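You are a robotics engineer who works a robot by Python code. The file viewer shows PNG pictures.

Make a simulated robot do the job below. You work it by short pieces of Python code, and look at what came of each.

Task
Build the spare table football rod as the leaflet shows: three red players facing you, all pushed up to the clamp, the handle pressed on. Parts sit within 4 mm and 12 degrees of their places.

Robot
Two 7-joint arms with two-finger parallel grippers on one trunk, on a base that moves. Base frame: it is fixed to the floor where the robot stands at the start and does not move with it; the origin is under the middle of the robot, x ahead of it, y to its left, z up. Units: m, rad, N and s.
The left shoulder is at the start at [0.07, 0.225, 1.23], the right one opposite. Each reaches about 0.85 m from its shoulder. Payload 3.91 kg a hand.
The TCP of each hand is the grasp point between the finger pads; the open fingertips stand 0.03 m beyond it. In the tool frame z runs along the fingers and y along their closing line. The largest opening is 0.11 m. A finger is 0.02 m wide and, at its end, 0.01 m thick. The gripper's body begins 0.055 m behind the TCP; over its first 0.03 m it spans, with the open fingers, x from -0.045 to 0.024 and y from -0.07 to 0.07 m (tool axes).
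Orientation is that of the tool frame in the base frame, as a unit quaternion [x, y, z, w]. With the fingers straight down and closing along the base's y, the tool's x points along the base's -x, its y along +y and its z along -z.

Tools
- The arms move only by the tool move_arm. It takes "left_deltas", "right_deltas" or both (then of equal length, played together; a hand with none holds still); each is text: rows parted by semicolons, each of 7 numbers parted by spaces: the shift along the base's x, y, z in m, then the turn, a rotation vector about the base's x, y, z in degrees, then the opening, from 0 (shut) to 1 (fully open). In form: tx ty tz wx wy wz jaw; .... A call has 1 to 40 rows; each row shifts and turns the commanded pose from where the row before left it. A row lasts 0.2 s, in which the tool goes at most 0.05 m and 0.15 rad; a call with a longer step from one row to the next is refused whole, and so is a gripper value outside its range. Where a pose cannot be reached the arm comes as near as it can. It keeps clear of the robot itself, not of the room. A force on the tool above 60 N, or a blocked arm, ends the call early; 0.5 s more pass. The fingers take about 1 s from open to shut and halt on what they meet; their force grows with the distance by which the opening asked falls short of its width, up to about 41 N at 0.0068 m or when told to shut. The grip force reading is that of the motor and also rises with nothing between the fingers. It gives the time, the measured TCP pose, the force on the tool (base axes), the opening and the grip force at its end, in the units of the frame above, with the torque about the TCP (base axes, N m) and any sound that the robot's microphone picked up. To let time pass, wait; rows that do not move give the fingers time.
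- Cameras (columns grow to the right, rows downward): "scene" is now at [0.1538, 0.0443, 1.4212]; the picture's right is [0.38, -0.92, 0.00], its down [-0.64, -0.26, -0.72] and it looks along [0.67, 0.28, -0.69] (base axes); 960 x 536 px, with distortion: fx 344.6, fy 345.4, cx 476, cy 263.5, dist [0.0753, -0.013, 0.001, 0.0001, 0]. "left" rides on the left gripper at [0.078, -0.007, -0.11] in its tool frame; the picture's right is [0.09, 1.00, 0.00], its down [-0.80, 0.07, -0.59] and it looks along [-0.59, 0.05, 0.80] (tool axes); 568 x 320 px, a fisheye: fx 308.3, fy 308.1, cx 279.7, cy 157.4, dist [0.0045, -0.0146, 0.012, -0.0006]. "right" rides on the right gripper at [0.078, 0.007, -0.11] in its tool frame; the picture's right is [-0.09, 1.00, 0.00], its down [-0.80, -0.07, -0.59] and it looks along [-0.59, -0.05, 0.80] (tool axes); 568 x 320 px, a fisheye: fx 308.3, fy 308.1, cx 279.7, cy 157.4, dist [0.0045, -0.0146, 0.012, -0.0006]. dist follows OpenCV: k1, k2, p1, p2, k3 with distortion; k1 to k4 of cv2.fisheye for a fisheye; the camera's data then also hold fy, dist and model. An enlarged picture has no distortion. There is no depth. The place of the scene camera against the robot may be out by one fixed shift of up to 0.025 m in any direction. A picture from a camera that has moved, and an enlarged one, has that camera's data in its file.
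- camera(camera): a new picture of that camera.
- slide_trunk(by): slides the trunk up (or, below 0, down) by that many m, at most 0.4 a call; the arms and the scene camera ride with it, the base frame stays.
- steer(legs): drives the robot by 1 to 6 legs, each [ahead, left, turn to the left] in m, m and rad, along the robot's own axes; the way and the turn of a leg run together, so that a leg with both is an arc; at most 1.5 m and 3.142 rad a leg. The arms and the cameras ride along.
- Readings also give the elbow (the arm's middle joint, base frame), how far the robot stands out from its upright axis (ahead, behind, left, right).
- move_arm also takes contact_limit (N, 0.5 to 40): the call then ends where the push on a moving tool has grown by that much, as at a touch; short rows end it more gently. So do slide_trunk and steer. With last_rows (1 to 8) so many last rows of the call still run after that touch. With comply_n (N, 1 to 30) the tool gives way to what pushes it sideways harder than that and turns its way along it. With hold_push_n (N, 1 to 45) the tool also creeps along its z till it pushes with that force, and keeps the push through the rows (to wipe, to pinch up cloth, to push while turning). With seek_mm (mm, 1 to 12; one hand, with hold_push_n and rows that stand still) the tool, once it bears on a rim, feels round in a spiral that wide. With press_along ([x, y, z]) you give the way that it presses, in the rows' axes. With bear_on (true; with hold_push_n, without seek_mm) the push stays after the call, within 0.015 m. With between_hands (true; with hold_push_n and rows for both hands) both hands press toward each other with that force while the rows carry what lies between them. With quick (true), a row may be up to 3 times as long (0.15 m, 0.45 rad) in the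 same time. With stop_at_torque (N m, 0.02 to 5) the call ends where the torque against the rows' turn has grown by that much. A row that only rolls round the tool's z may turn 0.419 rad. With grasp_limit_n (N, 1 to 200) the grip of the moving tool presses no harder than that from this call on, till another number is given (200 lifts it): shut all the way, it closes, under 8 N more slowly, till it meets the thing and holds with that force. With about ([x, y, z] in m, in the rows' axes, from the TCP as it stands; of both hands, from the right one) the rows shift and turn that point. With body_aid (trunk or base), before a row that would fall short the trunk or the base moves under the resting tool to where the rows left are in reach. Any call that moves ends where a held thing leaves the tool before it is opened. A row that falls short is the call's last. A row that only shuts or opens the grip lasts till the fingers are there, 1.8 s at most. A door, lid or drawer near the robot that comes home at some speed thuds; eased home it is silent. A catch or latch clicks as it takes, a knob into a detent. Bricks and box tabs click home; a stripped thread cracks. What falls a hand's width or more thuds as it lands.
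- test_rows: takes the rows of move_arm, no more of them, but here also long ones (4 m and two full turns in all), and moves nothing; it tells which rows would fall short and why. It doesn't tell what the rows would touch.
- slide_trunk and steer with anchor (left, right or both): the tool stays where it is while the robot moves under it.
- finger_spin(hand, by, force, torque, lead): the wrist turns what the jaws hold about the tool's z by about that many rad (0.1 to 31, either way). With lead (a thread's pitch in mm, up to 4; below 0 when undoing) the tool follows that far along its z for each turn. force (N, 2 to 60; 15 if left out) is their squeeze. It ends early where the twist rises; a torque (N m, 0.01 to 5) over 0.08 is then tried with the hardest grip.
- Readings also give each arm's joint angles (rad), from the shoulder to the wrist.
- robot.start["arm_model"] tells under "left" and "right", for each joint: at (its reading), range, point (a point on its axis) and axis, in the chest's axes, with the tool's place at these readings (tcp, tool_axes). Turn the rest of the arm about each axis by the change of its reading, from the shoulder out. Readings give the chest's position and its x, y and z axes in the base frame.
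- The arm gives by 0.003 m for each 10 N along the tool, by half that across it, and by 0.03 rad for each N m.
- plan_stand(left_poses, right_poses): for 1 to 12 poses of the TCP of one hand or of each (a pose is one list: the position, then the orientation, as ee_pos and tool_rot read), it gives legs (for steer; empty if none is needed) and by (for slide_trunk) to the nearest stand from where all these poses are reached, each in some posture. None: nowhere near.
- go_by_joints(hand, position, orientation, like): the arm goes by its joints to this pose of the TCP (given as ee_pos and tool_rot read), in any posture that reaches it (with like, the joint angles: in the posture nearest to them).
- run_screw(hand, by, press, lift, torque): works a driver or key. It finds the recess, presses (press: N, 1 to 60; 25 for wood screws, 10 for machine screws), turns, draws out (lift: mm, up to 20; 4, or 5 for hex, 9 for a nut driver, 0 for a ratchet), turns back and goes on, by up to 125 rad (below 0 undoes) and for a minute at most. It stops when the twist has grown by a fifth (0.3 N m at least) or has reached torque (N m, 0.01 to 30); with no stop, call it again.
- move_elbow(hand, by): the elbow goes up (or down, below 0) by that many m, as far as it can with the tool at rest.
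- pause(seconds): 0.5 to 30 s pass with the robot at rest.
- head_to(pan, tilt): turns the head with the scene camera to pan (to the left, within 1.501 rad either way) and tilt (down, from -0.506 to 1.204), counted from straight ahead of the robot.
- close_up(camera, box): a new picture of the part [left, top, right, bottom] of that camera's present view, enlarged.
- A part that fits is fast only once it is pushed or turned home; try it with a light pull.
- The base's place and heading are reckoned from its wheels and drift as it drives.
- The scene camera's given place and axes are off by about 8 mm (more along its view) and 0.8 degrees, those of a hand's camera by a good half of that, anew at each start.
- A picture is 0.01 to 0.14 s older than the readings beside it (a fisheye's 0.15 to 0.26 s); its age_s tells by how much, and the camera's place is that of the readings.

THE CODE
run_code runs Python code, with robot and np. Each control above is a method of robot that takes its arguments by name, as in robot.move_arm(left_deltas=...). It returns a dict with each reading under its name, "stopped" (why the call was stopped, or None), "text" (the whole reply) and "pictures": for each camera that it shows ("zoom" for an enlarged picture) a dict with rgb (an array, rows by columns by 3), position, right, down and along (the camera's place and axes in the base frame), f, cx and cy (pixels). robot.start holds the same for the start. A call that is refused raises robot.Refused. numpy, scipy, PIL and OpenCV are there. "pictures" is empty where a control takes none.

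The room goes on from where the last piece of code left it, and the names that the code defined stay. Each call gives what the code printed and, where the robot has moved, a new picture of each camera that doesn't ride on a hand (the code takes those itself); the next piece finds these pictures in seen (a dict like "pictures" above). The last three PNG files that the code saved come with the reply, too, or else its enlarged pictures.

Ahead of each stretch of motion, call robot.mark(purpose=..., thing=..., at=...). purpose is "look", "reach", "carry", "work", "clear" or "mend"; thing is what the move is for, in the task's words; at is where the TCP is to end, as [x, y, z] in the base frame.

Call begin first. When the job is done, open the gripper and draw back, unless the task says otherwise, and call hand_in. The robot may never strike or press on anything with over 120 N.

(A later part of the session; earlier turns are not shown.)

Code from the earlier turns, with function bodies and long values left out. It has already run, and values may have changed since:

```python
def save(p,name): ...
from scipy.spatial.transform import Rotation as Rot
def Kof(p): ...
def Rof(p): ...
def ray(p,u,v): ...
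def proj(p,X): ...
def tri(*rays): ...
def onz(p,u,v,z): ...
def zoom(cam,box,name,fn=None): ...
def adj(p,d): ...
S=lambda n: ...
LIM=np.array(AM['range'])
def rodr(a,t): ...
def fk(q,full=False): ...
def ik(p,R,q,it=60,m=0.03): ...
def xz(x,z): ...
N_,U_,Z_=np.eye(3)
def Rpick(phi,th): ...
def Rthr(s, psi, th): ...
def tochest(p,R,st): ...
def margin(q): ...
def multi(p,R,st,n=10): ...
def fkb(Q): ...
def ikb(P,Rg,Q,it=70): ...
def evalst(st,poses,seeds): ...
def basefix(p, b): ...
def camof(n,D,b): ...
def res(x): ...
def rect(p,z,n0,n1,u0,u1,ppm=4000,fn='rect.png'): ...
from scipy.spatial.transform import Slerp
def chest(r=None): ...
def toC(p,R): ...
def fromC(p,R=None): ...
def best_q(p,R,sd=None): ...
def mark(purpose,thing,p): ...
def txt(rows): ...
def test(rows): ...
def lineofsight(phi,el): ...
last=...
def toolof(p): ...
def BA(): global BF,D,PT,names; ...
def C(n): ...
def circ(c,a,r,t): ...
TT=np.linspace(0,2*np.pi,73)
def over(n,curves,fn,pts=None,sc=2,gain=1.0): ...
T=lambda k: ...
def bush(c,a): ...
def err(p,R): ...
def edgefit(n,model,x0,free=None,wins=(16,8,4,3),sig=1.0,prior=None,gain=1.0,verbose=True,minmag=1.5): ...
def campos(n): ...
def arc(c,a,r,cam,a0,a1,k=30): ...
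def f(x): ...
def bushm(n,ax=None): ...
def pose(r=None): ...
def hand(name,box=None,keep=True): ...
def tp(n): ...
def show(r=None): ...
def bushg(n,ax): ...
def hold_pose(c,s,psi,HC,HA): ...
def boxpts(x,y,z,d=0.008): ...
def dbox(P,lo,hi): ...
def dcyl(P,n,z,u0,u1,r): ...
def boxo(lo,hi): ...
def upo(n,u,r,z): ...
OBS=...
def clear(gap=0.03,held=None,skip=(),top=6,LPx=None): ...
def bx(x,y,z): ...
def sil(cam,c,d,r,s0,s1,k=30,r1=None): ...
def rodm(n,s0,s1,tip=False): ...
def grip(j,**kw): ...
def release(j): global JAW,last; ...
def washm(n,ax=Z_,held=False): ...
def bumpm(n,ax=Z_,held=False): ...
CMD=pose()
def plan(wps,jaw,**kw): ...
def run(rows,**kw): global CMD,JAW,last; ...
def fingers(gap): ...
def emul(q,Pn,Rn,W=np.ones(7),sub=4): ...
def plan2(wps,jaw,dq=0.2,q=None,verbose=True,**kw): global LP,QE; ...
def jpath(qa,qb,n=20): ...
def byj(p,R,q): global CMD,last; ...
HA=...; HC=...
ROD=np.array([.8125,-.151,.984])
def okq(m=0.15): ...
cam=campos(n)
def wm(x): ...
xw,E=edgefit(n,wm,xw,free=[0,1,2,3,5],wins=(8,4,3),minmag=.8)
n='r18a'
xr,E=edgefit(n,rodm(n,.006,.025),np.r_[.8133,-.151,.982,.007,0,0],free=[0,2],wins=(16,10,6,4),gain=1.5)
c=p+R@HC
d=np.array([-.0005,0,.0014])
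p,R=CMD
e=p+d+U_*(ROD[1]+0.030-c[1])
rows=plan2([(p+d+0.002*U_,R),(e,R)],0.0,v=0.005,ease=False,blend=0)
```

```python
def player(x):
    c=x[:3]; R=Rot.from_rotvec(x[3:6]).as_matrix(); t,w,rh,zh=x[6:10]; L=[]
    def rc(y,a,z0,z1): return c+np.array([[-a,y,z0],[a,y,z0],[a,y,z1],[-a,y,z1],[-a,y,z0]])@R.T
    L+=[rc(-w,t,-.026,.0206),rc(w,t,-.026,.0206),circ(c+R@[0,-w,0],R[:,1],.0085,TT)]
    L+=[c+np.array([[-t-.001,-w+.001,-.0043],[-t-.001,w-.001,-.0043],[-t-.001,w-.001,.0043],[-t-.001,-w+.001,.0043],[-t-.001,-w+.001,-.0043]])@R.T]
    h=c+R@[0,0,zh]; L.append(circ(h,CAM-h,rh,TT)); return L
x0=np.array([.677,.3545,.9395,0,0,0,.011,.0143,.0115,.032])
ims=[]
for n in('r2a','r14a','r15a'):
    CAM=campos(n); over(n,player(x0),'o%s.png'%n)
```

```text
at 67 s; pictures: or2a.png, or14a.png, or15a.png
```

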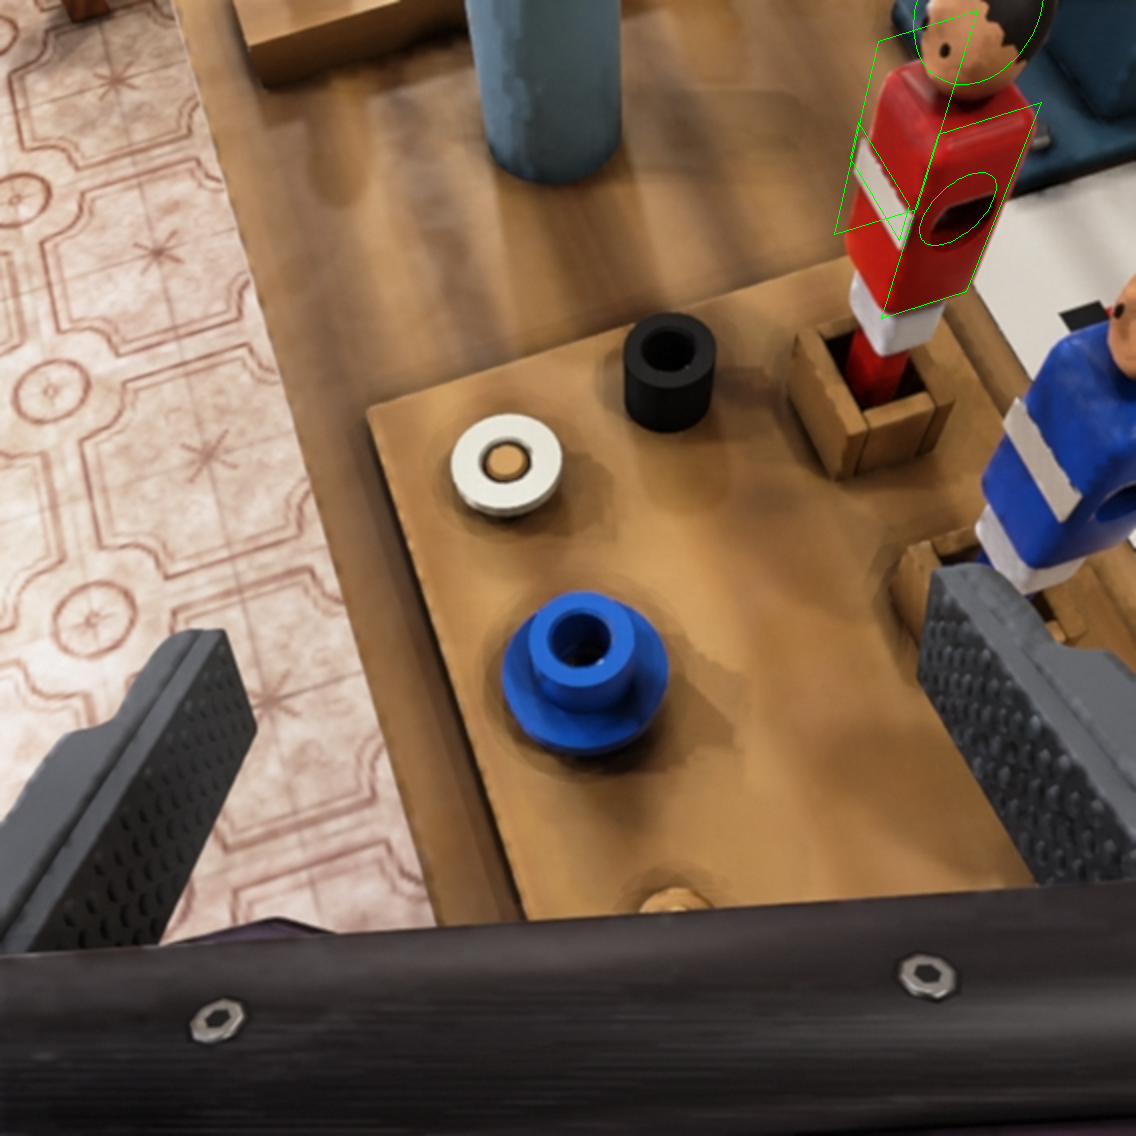

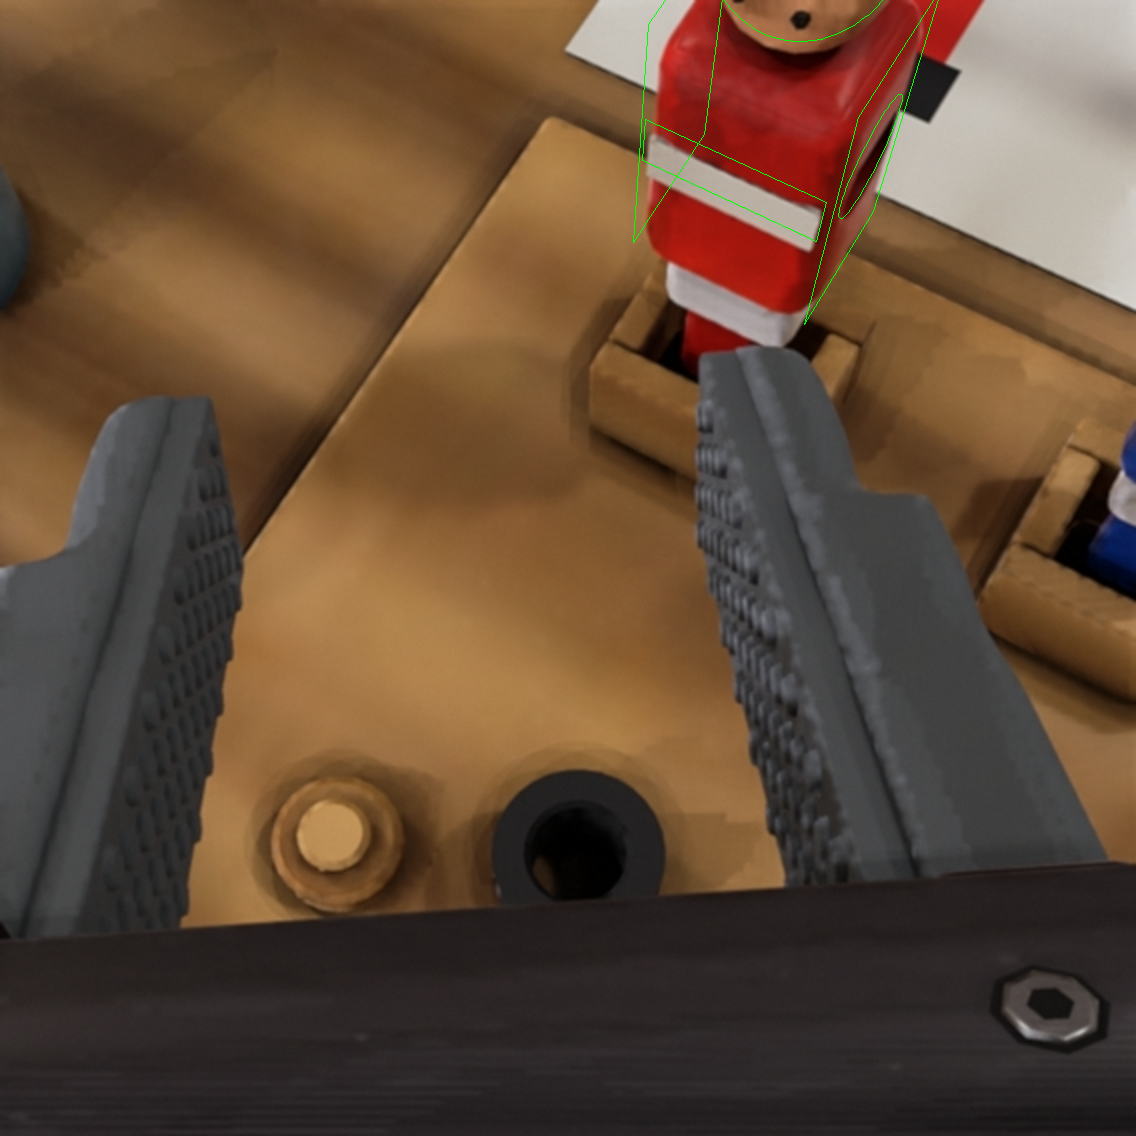

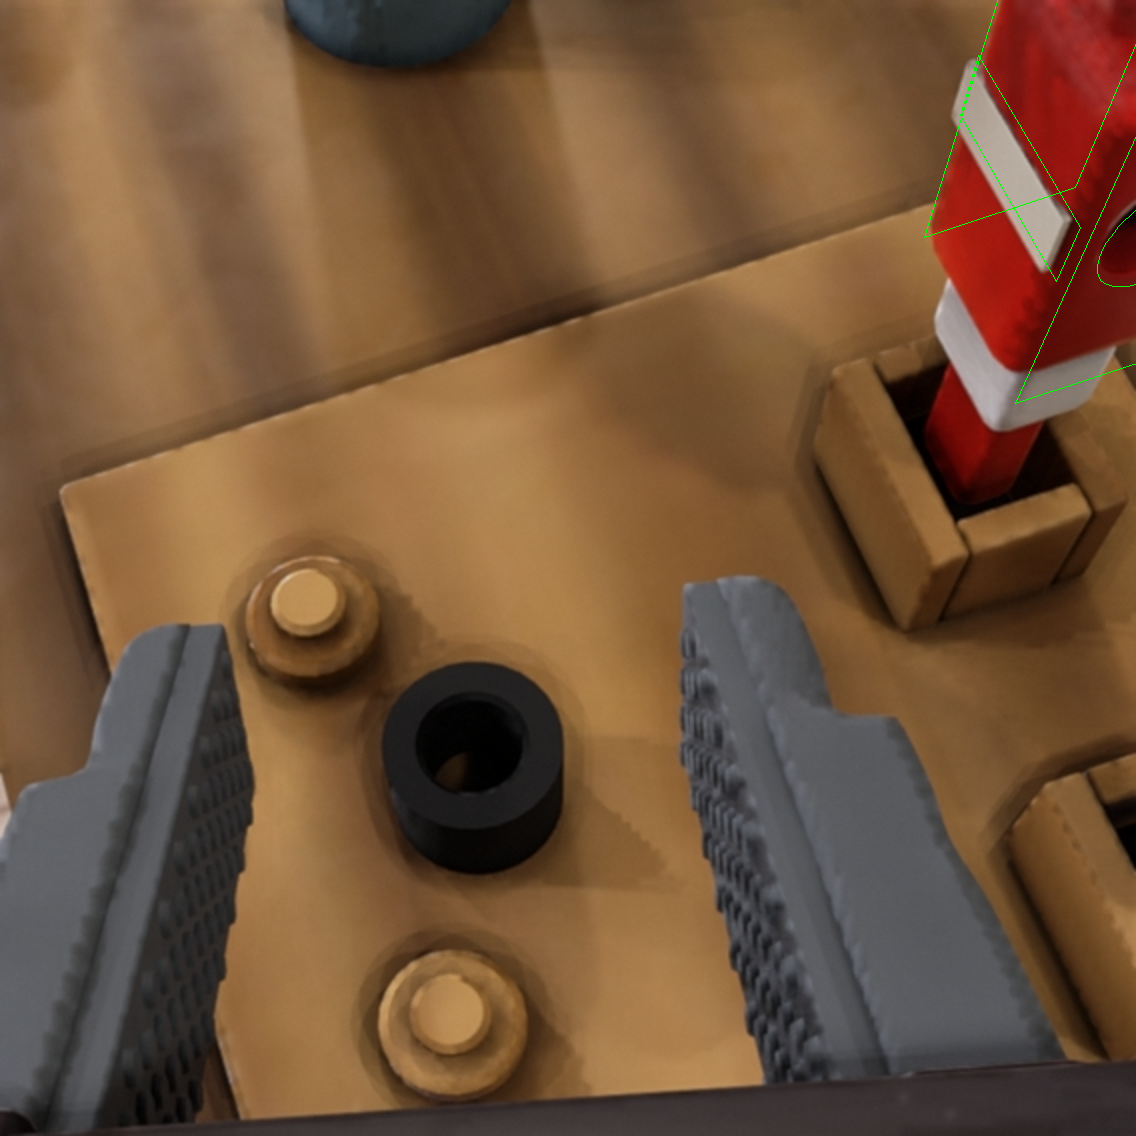

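```python
OBS['k1']=lambda P:dcyl(P,ROD[0],ROD[2],-.142,-.122,.0135); OBS['w1']=lambda P:dcyl(P,ROD[0],ROD[2],-.099,-.094,.016)
P1=np.array([.6765,.3545,.9385]); RL=Rthr(1,0,90); pre=P1+[0,0,.085]
p,R=CMD; Rm=Slerp([0,1],Rot.from_matrix([R,RL]))
wps=[(p-0.06*R[:,2],R),(np.array([0.74,0.10,1.085]),Rm(0.5).as_matrix()),(pre+[0,-.04,.035],RL),(pre,RL)]
rows=plan2(wps,0.38); clear(0.042,top=10); r=test(rows); qa=QE[-1]; print(best_q(pre,RL)); ROWS=rows; LPS=LP
g=P1+[0,0,.014]; plan2([(g,RL)],0,start=(pre,RL),q=qa); qa=QE[-1]
for psi in(0,20,35):
    Rt=Rthr(1,psi,90); pt=ROD-0.03*U_-0.014*Rt[:,2]; Rm=Slerp([0,1],Rot.from_matrix([RL,Rt])); print('psi',psi)
    plan2([(g+[0,0,.04],RL),(np.array([.735,.33,1.01]),RL),(np.array([.75,-.1,1.02]),Rm(.8).as_matrix()),(pt+[-.02,-.03,.005],Rt),(pt,Rt)],0,start=(g,RL),q=qa)
    plan2([(pt+0.1*U_,Rt),(np.array([ROD[0],.364,ROD[2]+.014]),RL)],0,start=(pt,Rt),q=QE[-1])
```

```text
23 rows (13.2 unslowed) end q [ 0.31 -0.38  0.09  1.52 -1.02 -2.04 -3.26] margins [ 1.04 -0.05  1.38  0.46 -0.22 -0.18 -0.42]
clearance: fing/k1 7@0.5, fing/w1 8@2.5, fing/p1 11@23, fing/rod 14@1.5, fing/b1 23@7, body/b1 25@0, cam/rod 28@0, fing/pB 38@20.5, body/rod 40@0, body/w1 44@0
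23 rows: every row is in reach
(array([ 1.6968,  0.2735, -2.1005,  1.5085, -1.085 ,  0.1503, -1.4536]), np.float64(0.3810418773736248))
2 rows (1.8 unslowed) end q [ 0.31 -0.21 -0.05  1.36 -1.04 -1.78 -3.13] margins [ 1.46  0.1   2.52  1.07  0.43  0.09 -0.19]
psi 0
20 rows (17.3 unslowed) end q [ 0.43  0.34  1.11  1.25 -1.01 -1.87 -4.4 ] margins [ 1.46  0.08  1.34  0.72  0.37 -0.08 -1.46]
16 rows (13.6 unslowed) end q [ 0.71 -0.1  -0.03  0.94 -0.66 -1.68 -3.52] margins [ 1.56  0.3   1.47  0.9   0.46  0.07 -1.37]
psi 20
20 rows (17.3 unslowed) end q [ 0.28  0.2   1.21  1.52 -1.08 -1.52 -4.42] margins [ 1.39  0.1   1.22  0.59  0.27  0.01 -1.48]
16 rows (13.6 unslowed) end q [ 0.69 -0.11 -0.05  0.97 -0.53 -1.68 -3.63] margins [ 1.33  0.29  1.39  0.79  0.4   0.25 -1.39]
psi 35
20 rows (17.3 unslowed) end q [ 0.08  0.14  1.19  1.64 -1.02 -1.12 -4.39] margins [ 1.23  0.1   1.27  0.53  0.08  0.04 -1.39]
16 rows (13.6 unslowed) end q [ 0.66 -0.11 -0.11  1.02 -0.23 -1.69 -3.89] margins [ 1.08  0.29  1.43  0.63  0.48  0.3  -1.38]
at 67 s; pictures: scene
```

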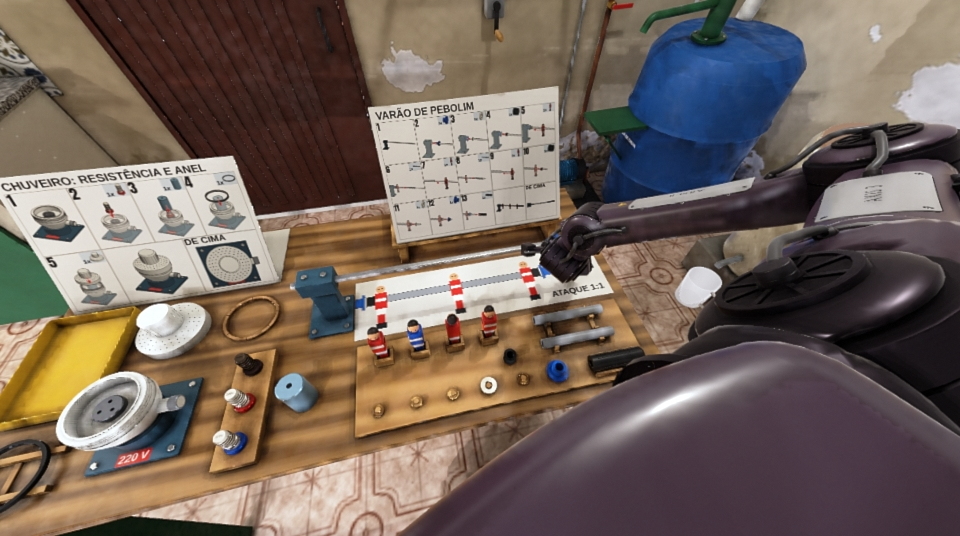

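```python
for s_ in(1,-1):
  Rg=Rthr(s_,0,90); qb,m=best_q(pre,Rg); print('side',s_,qb,m)
  plan2([(g,Rg)],0,start=(pre,Rg),q=qb); qa=QE[-1]
  for psi in(0,20,35):
    Rt=Rthr(s_,psi,90); pt=ROD-0.03*U_-0.014*Rt[:,2]; Rm=Slerp([0,1],Rot.from_matrix([Rg,Rt])); print(' psi',psi)
    plan2([(g+[0,0,.04],Rg),(np.array([.735,.33,1.01]),Rg),(np.array([.75,-.1,1.02]),Rm(.8).as_matrix()),(pt+[-.02,-.03,.005],Rt),(pt,Rt)],0,start=(g,Rg),q=qa)
    plan2([(pt+0.1*U_,Rt),(np.array([ROD[0],.364,ROD[2]+.014]),Rg)],0,start=(pt,Rt),q=QE[-1])
```

```text
side 1 [ 1.6968  0.2735 -2.1005  1.5085 -1.085   0.1503 -1.4536] 0.3810418773736248
2 rows (1.8 unslowed) end q [ 1.55  0.21 -2.17  1.37 -0.98  0.09 -1.5 ] margins [1.34 0.61 0.4  1.07 0.43 1.89 1.5 ]
 psi 0
20 rows (17.3 unslowed) end q [ 1.98  1.34 -2.59  1.25 -1.    0.27 -2.75] margins [ 0.8   0.63 -0.03  0.71  0.26  1.74  0.17]
16 rows (13.6 unslowed) end q [ 1.56  0.06 -2.24  0.77 -1.06  0.45 -1.86] margins [ 0.99  0.46 -0.01  0.74  0.41  1.56  0.3 ]
 psi 20
20 rows (17.3 unslowed) end q [ 2.17  1.8  -2.5   1.55 -0.88 -0.2  -2.96] margins [ 0.8   0.63  0.03  0.57  0.38  1.65 -0.03]
16 rows (13.6 unslowed) end q [ 1.58  0.05 -2.3   0.8  -1.01  0.49 -1.81] margins [ 0.78  0.46 -0.1   0.76  0.46  1.52  0.11]
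 psi 35
20 rows (17.3 unslowed) end q [ 2.09  2.03 -2.45  1.71 -0.56 -0.33 -3.16] margins [ 0.84  0.45 -0.    0.47  0.43  1.47 -0.21]
18 rows (13.6 unslowed) end q [ 1.6   0.05 -2.36  0.82 -0.96  0.52 -1.76] margins [ 0.6   0.45 -0.42  0.63  0.51  1.48 -0.13]
side -1 [ 1.6946  0.2744 -2.0973  1.5077 -1.0877  0.1485  1.6864] 0.37835790216242016
2 rows (1.8 unslowed) end q [ 1.55  0.21 -2.16  1.37 -0.98  0.09  1.64] margins [1.34 0.62 0.4  1.07 0.43 1.89 1.34]
 psi 0
20 rows (17.3 unslowed) end q [ 1.97  1.34 -2.58  1.25 -1.    0.27  0.39] margins [ 0.81  0.63 -0.02  0.71  0.26  1.74  1.35]
16 rows (13.6 unslowed) end q [ 1.56  0.06 -2.24  0.77 -1.06  0.45  1.28] margins [ 1.    0.46 -0.01  0.74  0.41  1.56  1.71]
 psi 20
20 rows (17.3 unslowed) end q [ 2.16  1.8  -2.49  1.56 -0.88 -0.2   0.19] margins [0.81 0.63 0.04 0.57 0.38 1.66 1.35]
16 rows (13.6 unslowed) end q [ 1.58  0.05 -2.3   0.8  -1.01  0.49  1.33] margins [ 0.79  0.46 -0.09  0.76  0.45  1.52  1.64]
 psi 35
20 rows (17.3 unslowed) end q [ 2.09  2.03 -2.45  1.71 -0.55 -0.32 -0.02] margins [0.85 0.45 0.   0.47 0.43 1.48 1.35]
18 rows (13.6 unslowed) end q [ 1.6   0.05 -2.35  0.82 -0.96  0.52  1.38] margins [ 0.62  0.45 -0.4   0.63  0.5   1.48  1.57]
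at 67 s; pictures: none, as the robot has not moved
```

```python
def selfmotion(q,p,R,steps=np.arange(-1.5,1.51,0.15)):
    pc,Rc=toC(p,R); out=[]
    for sg in(-1,1):
        x=np.array(q,float); prev=None
        for k in range(31):
            t,Rr,ps,ax=fk(x,True); J=np.vstack([np.cross(ax,t-ps).T,0.25*ax.T]); nv=np.linalg.svd(J)[2][-1]
            nv=nv*(np.sign(nv@prev) if prev is not None else sg*np.sign(nv[2])); prev=nv
            if k%3==0 and (k or sg>0): out.append((sg*k,x.copy()))
            x=x+0.06*nv
            for _ in range(2):
                t,Rr,ps,ax=fk(x,True); J=np.vstack([np.cross(ax,t-ps).T,0.25*ax.T]); x=x+np.linalg.pinv(J)@np.r_[pc-t,0.25*Rot.from_matrix(Rc@Rr.T).as_rotvec()]
    return [x for _,x in sorted(out,key=lambda a:a[0]) if margin(x).min()>0.1]
def seq(q,start,legs):
    m=np.full(7,9.); N=0
    for wps in legs:
        r=plan2(wps,0,start=start,q=q,verbose=False); q=QE[-1]; start=wps[-1]; m=np.minimum(m,np.minimum(QE-LIM[:,0],LIM[:,1]-QE).min(0)); N+=len(r)
    return m,q,N
qb,m=best_q(pre,RL)
for psi in(0,15):
  Rt=Rthr(1,psi,90); pt=ROD-0.03*U_-0.014*Rt[:,2]; Rm=Slerp([0,1],Rot.from_matrix([RL,Rt]))
  legs=[[(g,RL)],[(g+[0,0,.04],RL),(np.array([.74,.33,1.0]),RL),(np.array([.755,-.1,1.005]),Rm(.8).as_matrix()),(pt+[-.02,-.03,.003],Rt),(pt,Rt)],[(pt+0.1*U_,Rt),(np.array([ROD[0],.364,ROD[2]+.014]),RL)]]
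  for q in selfmotion(qb,pre,RL):
    m,qe,N=seq(q,(pre,RL),legs); print(psi,np.round(q,2),np.round(m,2),N)
```

```text
0 [ 1.89  0.14 -2.4   1.57 -0.79  0.32 -1.27] [ 0.52  0.4  -0.86  0.7   0.67  1.37  0.61] 38
0 [ 1.83  0.19 -2.3   1.55 -0.9   0.27 -1.34] [ 0.47  0.43 -0.71  0.71  0.57  1.42  0.44] 38
0 [ 1.76  0.23 -2.2   1.53 -0.99  0.21 -1.4 ] [ 0.56  0.45 -0.38  0.73  0.41  1.48  0.24] 38
0 [ 1.7   0.27 -2.1   1.51 -1.09  0.15 -1.45] [ 0.84  0.46 -0.05  0.74  0.34  1.56  0.18] 38
0 [ 1.63  0.31 -1.99  1.49 -1.17  0.08 -1.51] [1.06 0.47 0.19 0.69 0.29 1.64 0.14] 38
0 [ 1.55  0.33 -1.88  1.47 -1.25  0.01 -1.55] [1.25 0.48 0.4  0.64 0.21 1.73 0.12] 38
0 [ 1.47  0.35 -1.77  1.45 -1.33 -0.06 -1.59] [1.42 0.48 0.59 0.59 0.14 1.83 0.1 ] 38
15 [ 1.89  0.14 -2.4   1.57 -0.79  0.32 -1.27] [ 0.33  0.41 -1.15  0.59  0.67  1.38  0.62] 38
15 [ 1.83  0.19 -2.3   1.55 -0.9   0.27 -1.34] [ 0.16  0.43 -1.18  0.61  0.57  1.43  0.48] 38
15 [ 1.76  0.23 -2.2   1.53 -0.99  0.21 -1.4 ] [ 0.39  0.44 -0.51  0.62  0.3   1.46 -0.05] 40
15 [ 1.7   0.27 -2.1   1.51 -1.09  0.15 -1.45] [ 0.82  0.46 -0.04  0.64  0.38  1.53  0.03] 38
15 [ 1.63  0.31 -1.99  1.49 -1.17  0.08 -1.51] [1.05 0.47 0.2  0.65 0.29 1.62 0.08] 38
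15 [ 1.55  0.33 -1.88  1.47 -1.25  0.01 -1.55] [1.25 0.48 0.41 0.65 0.21 1.72 0.11] 38
15 [ 1.47  0.35 -1.77  1.45 -1.33 -0.06 -1.59] [1.43 0.48 0.58 0.59 0.14 1.76 0.13] 39
at 67 s; pictures: none, as the robot has not moved
```

```python
pre=P1+[0,0,.10]; qb,m=best_q(pre,RL); SM=selfmotion(qb,pre,RL); qb=min(SM,key=lambda q:abs(q[2]+1.9)); print(qb)
p,R=CMD
e=p-0.075*R[:,2]+[0,0,.03]
rows=plan2([(p-0.04*R[:,2],R),(e,R)],0.38,v=0.03); clear(0.042); test(rows); J=jpath(QE[-1],qb); print(np.round(J[0][::2],3).T); clear(0.042,LPx=J)
```

```text
[ 1.5951  0.3348 -1.8958  1.4937 -1.2585  0.0464 -1.5307]
10 rows (3.2 unslowed) end q [-0.21  0.84  0.08  2.02 -1.57 -1.74 -2.2 ] margins [ 0.94  1.2   1.38  0.49 -0.17  0.27  0.75]
clearance: fing/k1 7@1, fing/w1 8@2.5, fing/rod 13@1.5, body/b1 25@0, cam/rod 28@0, fing/b1 32@1.5
10 rows: every row is in reach
[[ 0.754  0.754  0.747  0.73   0.706  0.68   0.655  0.639  0.636  0.648  0.676]
 [-0.07   0.013  0.1    0.184  0.256  0.313  0.352  0.373  0.378  0.371  0.354]
 [ 1.064  1.024  1.001  0.994  0.996  1.002  1.008  1.013  1.017  1.024  1.039]]
clearance: fing/pB -14@8.5, fing/p1 -5@12, fing/p2 -3@6.5, fing/p3 7@5, fing/rod 17@4, body/p3 22@3.5
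at 67 s; pictures: scene
```

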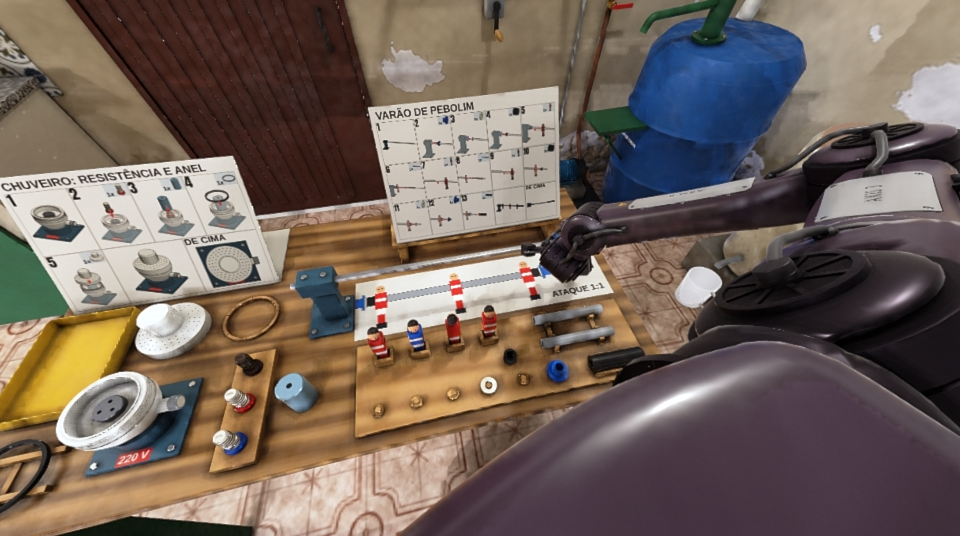

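```python
p,R=CMD; Rm=Slerp([0,1],Rot.from_matrix([R,RL])); pre=P1+[0,0,.085]
cands={}
for nm,(a1,v2,a2) in {'A':(0.1,[.78,-.10,1.065],.7),'B':(0.2,[.78,-.12,1.06],1.0),'C':(0.15,[.77,-.14,1.07],.8),'D':(0.15,[.80,-.08,1.07],.9)}.items():
    R1=Rm(a1).as_matrix(); tipw=p+R@[0,0,.02]+0.04*np.array([-.7,0,.71])
    wps=[(tipw-R1@[0,0,.02],R1),(np.array(v2),Rm(a2).as_matrix()),(pre+[0.01,-.06,.035],RL),(pre,RL)]
    print(nm); rows=plan2(wps,0.38); clear(0.042); cands[nm]=(rows,LP,QE)
    Rt=RL; pt=ROD-0.03*U_-0.014*Rt[:,2]
    legs=[[(g,RL)],[(g+[0,0,.04],RL),(np.array([.74,.33,1.0]),RL),(np.array([.755,-.1,1.005]),RL),(pt+[-.02,-.025,.003],Rt),(pt,Rt)],[(np.array([ROD[0],.364,ROD[2]+.014]),RL)]]
    print('    then',seq(QE[-1],(pre,RL),legs))
```

```text
A
21 rows (17.8 unslowed) end q [ 1.07  0.31 -1.15  1.33 -1.7  -0.52 -1.74] margins [ 1.67  0.71  1.38  0.55 -0.35  0.72  0.64]
clearance: fing/k1 6@1, fing/w1 9@0, fing/p1 11@21, fing/rod 13@1, body/b1 25@0, cam/rod 28@0
    then (array([ 1.7196,  0.475 ,  1.3572,  0.4145, -0.2347,  1.4235,  0.0207]), array([ 1.2475,  0.0736, -1.1669,  0.4494, -1.4222, -0.4732, -2.4192]), 38)
B
23 rows (20.5 unslowed) end q [ 1.09  0.32 -1.18  1.33 -1.68 -0.49 -1.74] margins [ 1.69  0.72  1.38  0.56 -0.31  0.75  0.36]
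clearance: fing/k1 7@1, fing/w1 9@0, fing/p1 11@23, fing/rod 13@1, body/b1 25@0, fing/b1 26@10.5
    then (array([ 1.7088,  0.4758,  1.3165,  0.4194, -0.2124,  1.4561,  0.0303]), array([ 1.2582,  0.0744, -1.2129,  0.4543, -1.4189, -0.4298, -2.4027]), 38)
C
22 rows (19.3 unslowed) end q [ 1.08  0.31 -1.16  1.33 -1.69 -0.51 -1.74] margins [ 1.69  0.71  1.38  0.54 -0.34  0.74  0.52]
clearance: fing/k1 7@1, fing/w1 9@0, fing/p1 11@22, fing/rod 13@1, body/b1 25@0, cam/rod 28@0
    then (array([ 1.7159,  0.4753,  1.3434,  0.416 , -0.2271,  1.4346,  0.024 ]), array([ 1.2511,  0.0739, -1.1825,  0.4509, -1.4212, -0.4585, -2.4137]), 38)
D
22 rows (18.8 unslowed) end q [ 1.08  0.31 -1.17  1.33 -1.69 -0.51 -1.74] margins [ 1.69  0.72  1.38  0.56 -0.33  0.74  0.5 ]
clearance: fing/k1 7@1, fing/w1 9@0, fing/p1 11@22, fing/rod 13@1, body/b1 25@0, cam/rod 28@0
    then (array([ 1.7132,  0.4755,  1.333 ,  0.4173, -0.2214,  1.4429,  0.0265]), array([ 1.2539,  0.0741, -1.1943,  0.4522, -1.4203, -0.4474, -2.4094]), 38)
at 67 s; pictures: none, as the robot has not moved
```

```python
pre=P1+[0,0,.10]
for nm,(a1,v2,a2) in {'A':(0.1,[.78,-.10,1.065],.3),'B':(0.1,[.78,-.09,1.085],.35),'C':(0.1,[.78,-.08,1.07],.5)}.items():
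    R1=Rm(a1).as_matrix(); tipw=p+R@[0,0,.02]+0.04*np.array([-.7,0,.71])
    wps=[(tipw-R1@[0,0,.02],R1),(np.array(v2),Rm(a2).as_matrix())]
    print(nm); rows=plan2(wps,0.38,v=.03); clear(0.042); J=jpath(QE[-1],qb); print(np.round(J[0][::2],3).T); clear(0.042,LPx=J); cands[nm]=(rows,LP,QE,wps)
```

```text
A
6 rows (3.0 unslowed) end q [ 0.63  1.55 -1.    1.99 -1.23 -0.88 -2.09] margins [1.68 1.02 1.37 0.52 0.24 0.72 0.73]
clearance: fing/k1 6@1.5, fing/w1 9@0, fing/rod 12@1.5, body/b1 25@0, cam/rod 28@0, fing/b1 32@0
[[ 0.78   0.775  0.768  0.759  0.747  0.733  0.719  0.704  0.692  0.682  0.676]
 [-0.1   -0.046  0.013  0.073  0.132  0.185  0.233  0.273  0.307  0.334  0.354]
 [ 1.065  1.031  1.007  0.993  0.986  0.987  0.992  1.     1.011  1.024  1.039]]
clearance: fing/pB -13@13.5, fing/p2 -4@11, fing/rod -1@4.5, fing/b1 7@2.5, fing/p1 8@17.5, fing/p3 12@8.5
B
6 rows (3.5 unslowed) end q [ 0.68  1.55 -0.95  2.01 -1.34 -0.79 -2.06] margins [1.68 1.02 1.38 0.5  0.12 0.72 0.74]
clearance: fing/k1 6@1.5, fing/w1 9@0, fing/rod 13@1.5, body/b1 25@0, cam/rod 28@0, fing/b1 32@0
[[ 0.78   0.775  0.768  0.758  0.746  0.732  0.717  0.703  0.69   0.681  0.676]
 [-0.09  -0.037  0.021  0.079  0.135  0.188  0.234  0.274  0.307  0.333  0.354]
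 [ 1.085  1.052  1.027  1.012  1.004  1.002  1.005  1.01   1.018  1.027  1.039]]
clearance: fing/pB -6@13, fing/p2 -1@11.5, fing/rod 9@5.5, fing/p1 12@17, fing/p3 14@8.5, fing/b1 27@2.5
C
7 rows (4.6 unslowed) end q [ 0.69  1.54 -0.94  1.95 -1.31 -0.63 -2.18] margins [1.68 1.03 1.38 0.54 0.16 0.72 0.74]
clearance: fing/k1 6@1, fing/w1 9@0, fing/rod 13@1, body/b1 25@0, cam/rod 28@0, fing/b1 32@0
[[ 0.78   0.774  0.767  0.756  0.744  0.73   0.715  0.701  0.689  0.68   0.676]
 [-0.08  -0.025  0.032  0.09   0.145  0.196  0.24   0.278  0.31   0.335  0.354]
 [ 1.07   1.041  1.02   1.008  1.002  1.002  1.005  1.011  1.019  1.028  1.039]]
clearance: fing/pB -5@13, fing/p2 -1@11, fing/rod 7@5, fing/p1 12@17, fing/p3 15@8, fing/b1 20@2
at 67 s; pictures: none, as the robot has not moved
```

```python
pre=P1+[0,0,.15]; qb,m=best_q(pre,RL); qb=min(selfmotion(qb,pre,RL),key=lambda q:abs(q[2]+1.92)); print(qb)
R1=Rm(0.12).as_matrix(); tipw=p+R@[0,0,.02]+0.04*np.array([-.7,0,.71]); e=np.array([.785,-.10,1.105])
rows=plan2([(tipw-R1@[0,0,.02],R1),(e,Rm(0.5).as_matrix())],0.38,v=.03); clear(0.042); r=test(rows); ok=okq(0.12); J=jpath(QE[-1],qb); print(np.round(J[0][::2],3).T); clear(0.042,LPx=J)
legs=[[(g,RL)],[(g+[0,0,.04],RL),(np.array([.74,.33,1.0]),RL),(np.array([.755,-.1,1.005]),RL),(pt+[-.02,-.025,.003],RL),(pt,RL)],[(np.array([ROD[0],.364,ROD[2]+.014]),RL)]]
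print(seq(qb,(pre,RL),legs))
if ok and 'every row' in r['text'] and J[0][:,2].min()>1.035:
    mark('clear','first black bumper',e); release(0.38); run(rows)
    J=jpath(np.array(last['right_joint angles']),qb); clear(0.042,LPx=J)
    mark('reach','first red player',g); byj(pre,RL,qb); hand('r20'); hand('r20a',[210,20,360,170])
```

```text
[ 1.7404  0.3416 -1.9269  1.564  -1.2753  0.1614 -1.4755]
7 rows (4.4 unslowed) end q [ 0.73  1.62 -0.91  1.96 -1.34 -0.54 -2.22] margins [1.69 0.95 1.37 0.52 0.13 0.72 0.74]
clearance: fing/k1 6@1.5, fing/w1 9@0, fing/rod 13@1.5, body/b1 25@0, cam/rod 28@0, fing/b1 32@0
7 rows: every row is in reach
[[ 0.785  0.782  0.776  0.766  0.753  0.738  0.721  0.705  0.691  0.681  0.676]
 [-0.1   -0.041  0.023  0.086  0.146  0.2    0.247  0.285  0.315  0.338  0.354]
 [ 1.105  1.075  1.055  1.044  1.041  1.043  1.05   1.058  1.067  1.077  1.089]]
clearance: fing/rod 29@7, fing/p2 31@10.5, fing/pB 38@12, fing/p3 39@8.5, fing/b1 44@2.5, fing/p1 56@15.5
(array([1.0596, 0.4728, 0.1956, 0.6894, 0.1908, 1.6372, 0.1467]), array([ 1.5162,  0.0713, -2.1296,  0.7243, -1.1365,  0.3699, -1.942 ]), 42)
open 0.0424 None
t 69.8 stop None | p [ 0.7845 -0.1017  1.1041] F [ 0.2 -0.6 -0.1] T [-0.01  0.02 -0.01] gap 0.0424 grip 0.1 
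   q [0.712, 1.639, -0.902, 1.972, -1.314, -0.536, -2.224] []
   miss mm [-0.53 -1.67 -0.9 ] deg [-0.09 -0.01 -0.03]
clearance: fing/rod 28@7, fing/p2 29@10.5, fing/p3 37@8.5, fing/pB 37@12, fing/b1 42@2.5, fing/p1 55@15.5
t 73.2 stop None | p [0.6775 0.3556 1.0893] F [-0.  -0.6  0.1] T [ 0.03 -0.01  0.  ] gap 0.0424 grip 0.0 
   q [1.742, 0.356, -1.909, 1.581, -1.292, 0.159, -1.473] []
   miss mm [1.04 1.11 0.8 ] deg [-0.15  0.18 -0.06]
at 73 s; pictures: scene, r20.png, r20a.png
```

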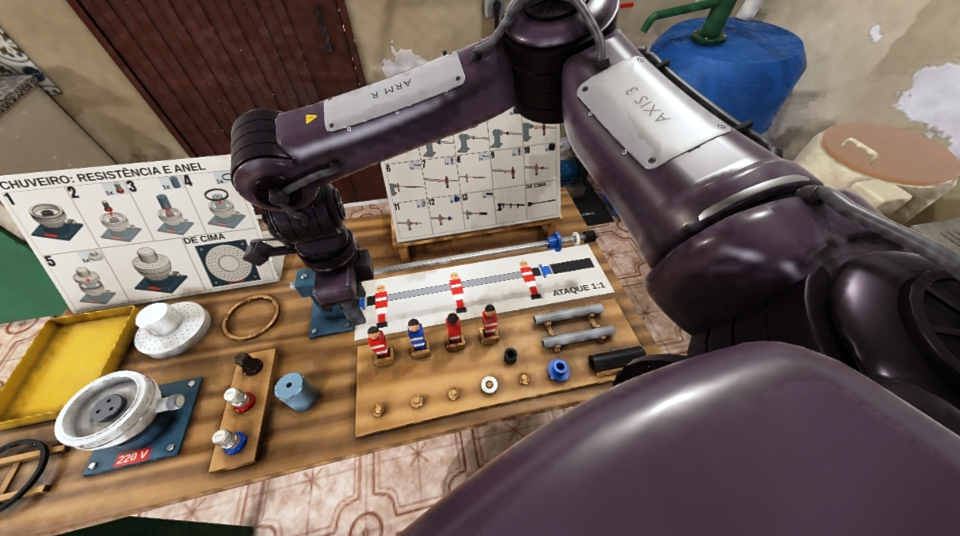

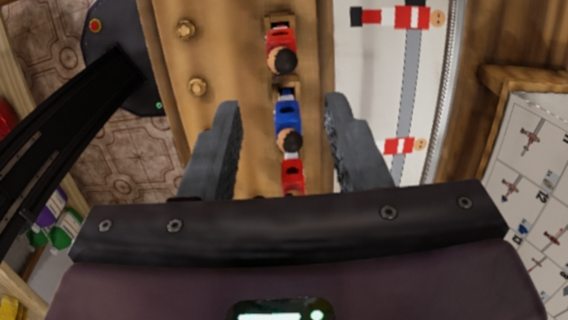

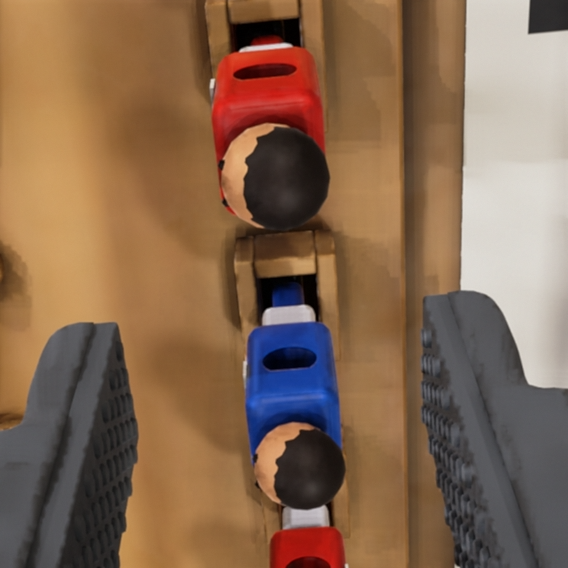

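```python
hand('r20b',[250,5,315,85],False)
def plm(n,side=1,R0_=np.eye(3),held=False):
    cam=campos(n)
    def m(x):
        c=x[:3]; R=Rot.from_rotvec(x[3:6]).as_matrix()@R0_; t,w,rh,zh,rb=x[6:11]; h=c+R@[0,0,zh]; v=cam-h; L_=np.linalg.norm(v)
        k=np.linspace(0,1,20)[:,None]
        L=[circ(h+v*(rh/L_)**2,v,rh*np.sqrt(1-(rh/L_)**2),TT),circ(c+R@[0,side*w,0],R[:,1],rb,TT)]
        if not held:
            for sg in(1,-1): L.append(c+(np.array([sg*t,side*(w-.0035),-.02])*(1-k)+np.array([sg*t,side*(w-.0035),.016])*k)@R.T)
        L.append(c+(np.array([-.007,side*(w-.0002),-.0235])*(1-k)+np.array([.007,side*(w-.0002),-.0235])*k)@R.T)
        return L
    return m
n='r20b'; x0=np.r_[P1,0,0,0,.012,.0143,.0118,.032,.0075]
x,E=edgefit(n,plm(n),x0,free=[0,1,6,8,9,10],wins=(30,16,8,4,3),gain=1.3); print(x[6:]*1e3); over(n,plm(n)(x),'o.png',E,gain=1.3)
zoom('scene',[355,315,415,375],'s20')
```

```text
r20b fit [0.6773 0.3538 0.9385 0.     0.     0.     0.0122 0.0143 0.0114 0.0322 0.0074] n 161 / 206 med 0.35
[12.2196 14.3    11.4088 32.1617  7.3728]
at 73 s; pictures: o.png, s20.png
```

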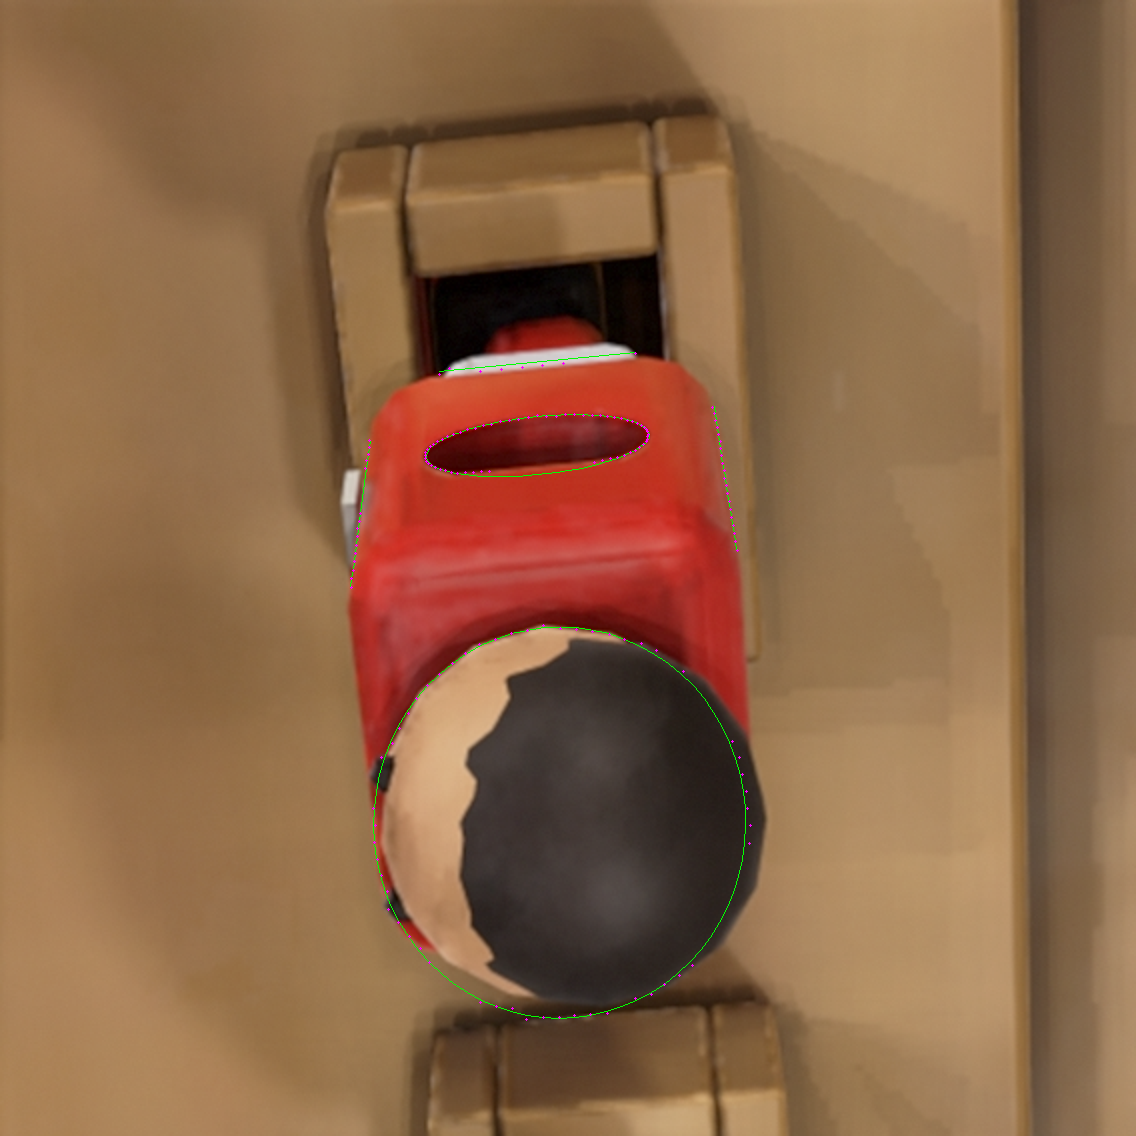

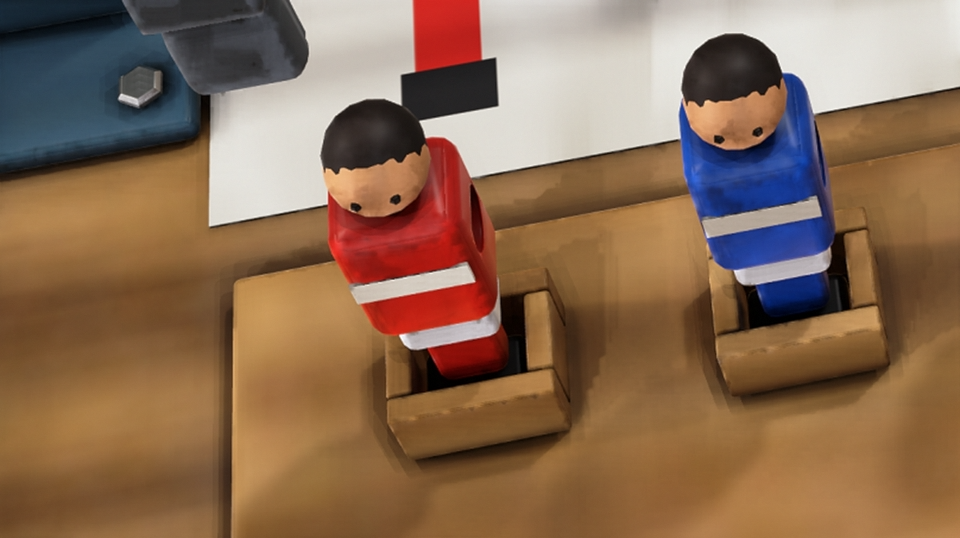

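```python
P1=np.array([x[0]-0.0005,x[1],.9385]); g=P1+[0,0,.012]
rows=plan2([(g,RL)],0.38,v=0.025); clear(0.042,skip=('p1',)); test(rows)
mark('reach','first red player',g); run(rows)
def plm(n,side=1,R0_=np.eye(3),held=False):
    cam=campos(n)
    def m(x):
        c=x[:3]; R=Rot.from_rotvec(x[3:6]).as_matrix()@R0_; t,w,zt,zb,rb=x[6:11]; k=np.linspace(0,1,20)[:,None]
        L=[circ(c+R@[0,side*w,0],R[:,1],rb,TT)]
        if not held:
            for sg in(1,-1): L.append(c+(np.array([sg*t,side*(w-.0035),-.02])*(1-k)+np.array([sg*t,side*(w-.0035),.016])*k)@R.T)
        L.append(c+(np.array([-.007,side*w,zb])*(1-k)+np.array([.007,side*w,zb])*k)@R.T)
        return L
    return m
hand('r21a',[225,60,345,200],False); n='r21a'; x0=np.r_[P1,0,0,0,.0122,.0143,0,-.0225,.0075]
x,E=edgefit(n,plm(n),x0,free=[0,1,6,9,10],wins=(24,12,6,4,3),gain=1.3); p,R=tp(n); inh=R.T@(x[:3]-p); print(inh); over(n,plm(n)(x),'o.png',E,gain=1.3)
```

```text
8 rows (5.5 unslowed) end q [ 1.49  0.26 -2.05  1.36 -1.07  0.02 -1.56] margins [1.25 0.66 0.51 0.95 0.2  1.87 1.44]
clearance: body/pB 26@8, fing/sock 40@8, fing/pB 49@8, back/pB 53@8, fing/board 60@8, body/rod 62@8
8 rows: every row is in reach
t 75.1 stop None | p [0.6759 0.3539 0.9502] F [ 0.6 -1.1  0.4] T [ 0.02 -0.01  0.  ] gap 0.0424 grip 0.1 
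   q [1.503, 0.265, -2.065, 1.386, -1.058, 0.028, -1.55] []
   miss mm [-0.9   0.08 -0.3 ] deg [-0.31  0.19  0.1 ]
r21a fit [ 0.6762  0.3551  0.9385  0.      0.      0.      0.0119  0.0143  0.     -0.0215  0.0073] n 115 / 133 med 0.26
[0.0012 0.0004 0.0117]
at 75 s; pictures: scene, o.png
```

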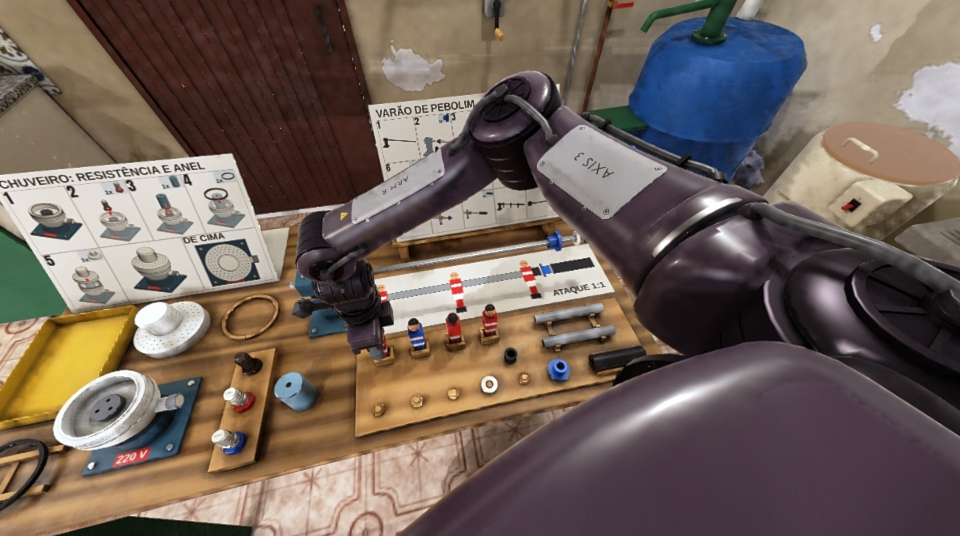

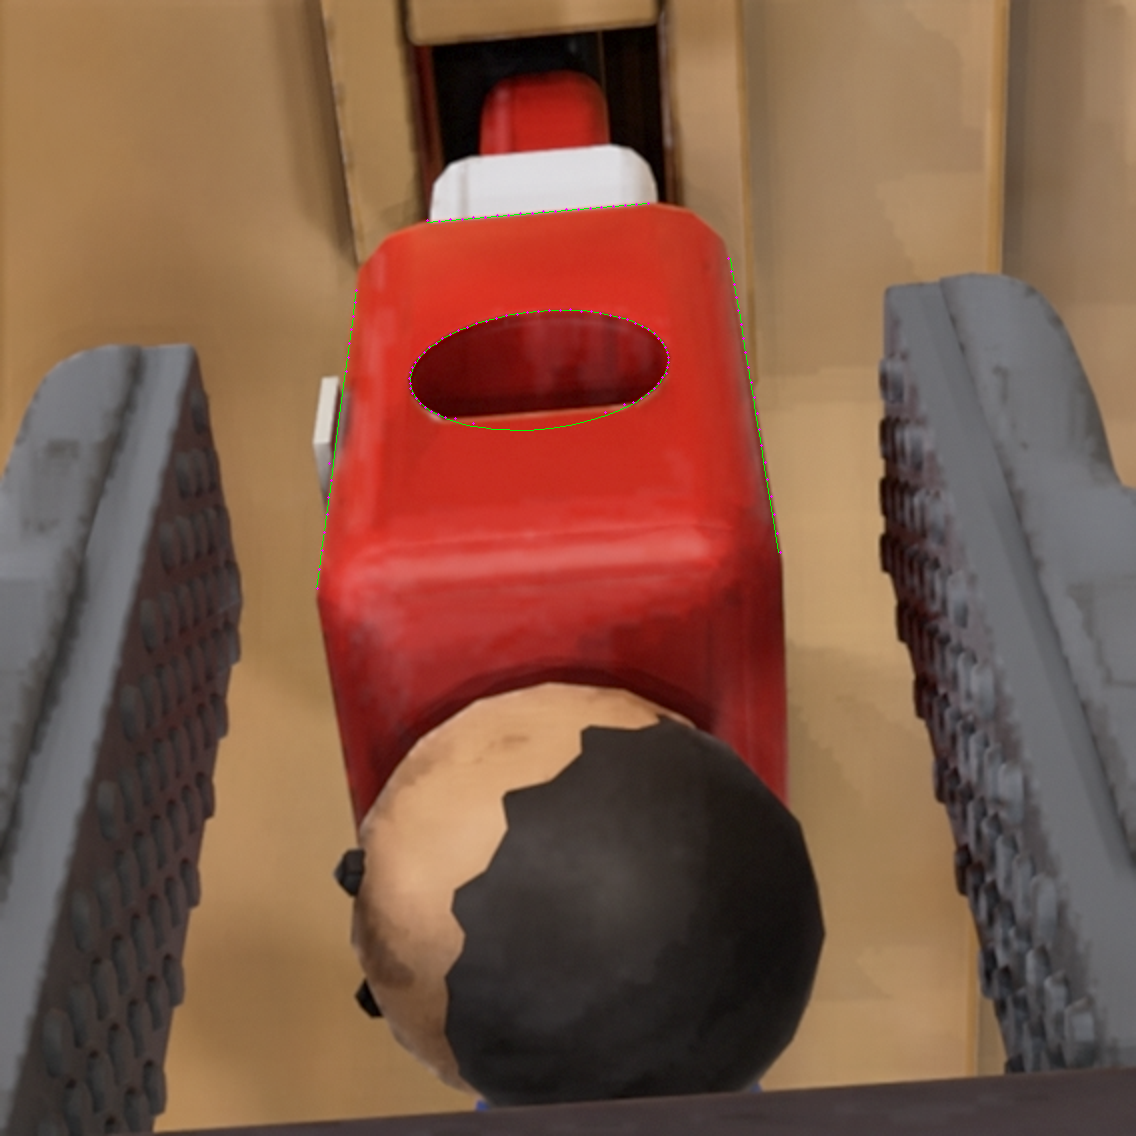

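```python
def stripe(n,R0_=np.eye(3)):
    def m(x):
        c=x[:3]; k=np.linspace(0,1,16)[:,None]; f=lambda a,b:c+(np.array(a)*(1-k)+np.array(b)*k)@R0_.T
        return [f([-.0125,-.011,x[3]],[-.0125,.011,x[3]]),f([-.0132,-.011,-x[3]],[-.0132,.011,-x[3]])]
    return m
# scene camera, tied to the hand's frame by things both have seen
for k,v in {'w1':[.5715,.3693,.871],'k1':[.6266,.3822,.8793],'b1':[.5715,.2968,.891]}.items(): print(k,np.array(v)-T(k))
grip(0,grasp_limit_n=30)
hand('r22a',[225,60,345,200],False); n='r22a'
for fr in([0,1,2],[0,1,10]):
    x1,E=edgefit(n,plm(n,held=True),np.r_[x[:3],0,0,0,.012,.0143,0,-.0215,.0075],free=fr+[9],wins=(16,8,4,3),gain=1.3); p,R=tp(n); print(R.T@(x1[:3]-p))
over(n,plm(n,held=True)(x1),'o.png',E,gain=1.3,sc=1); zoom('scene',[350,320,410,380],'s22')
```

```text
w1 [-0.0011 -0.0018  0.0068]
k1 [-0.0017 -0.0021  0.0064]
b1 [-0.0017 -0.0018  0.0067]
t 76.5 stop None | p [0.675  0.3525 0.9499] F [0.1 0.2 0.6] T [ 0.08 -0.    0.02] gap 0.0246 grip 27.1 
   q [1.504, 0.272, -2.063, 1.395, -1.052, 0.024, -1.55] []
   miss mm [-1.76 -1.29 -0.6 ] deg [0.18 0.15 0.01]
r22a fit [ 0.6749  0.3523  0.9368  0.      0.      0.      0.012   0.0143  0.     -0.0222  0.0075] n 83 / 93 med 0.12
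[-0.0002 -0.0001  0.0131]
r22a fit [ 0.675   0.3532  0.9385  0.      0.      0.      0.012   0.0143  0.     -0.0219  0.0074] n 83 / 93 med 0.12
[ 0.0006 -0.      0.0114]
at 77 s; pictures: scene, o.png, s22.png
```

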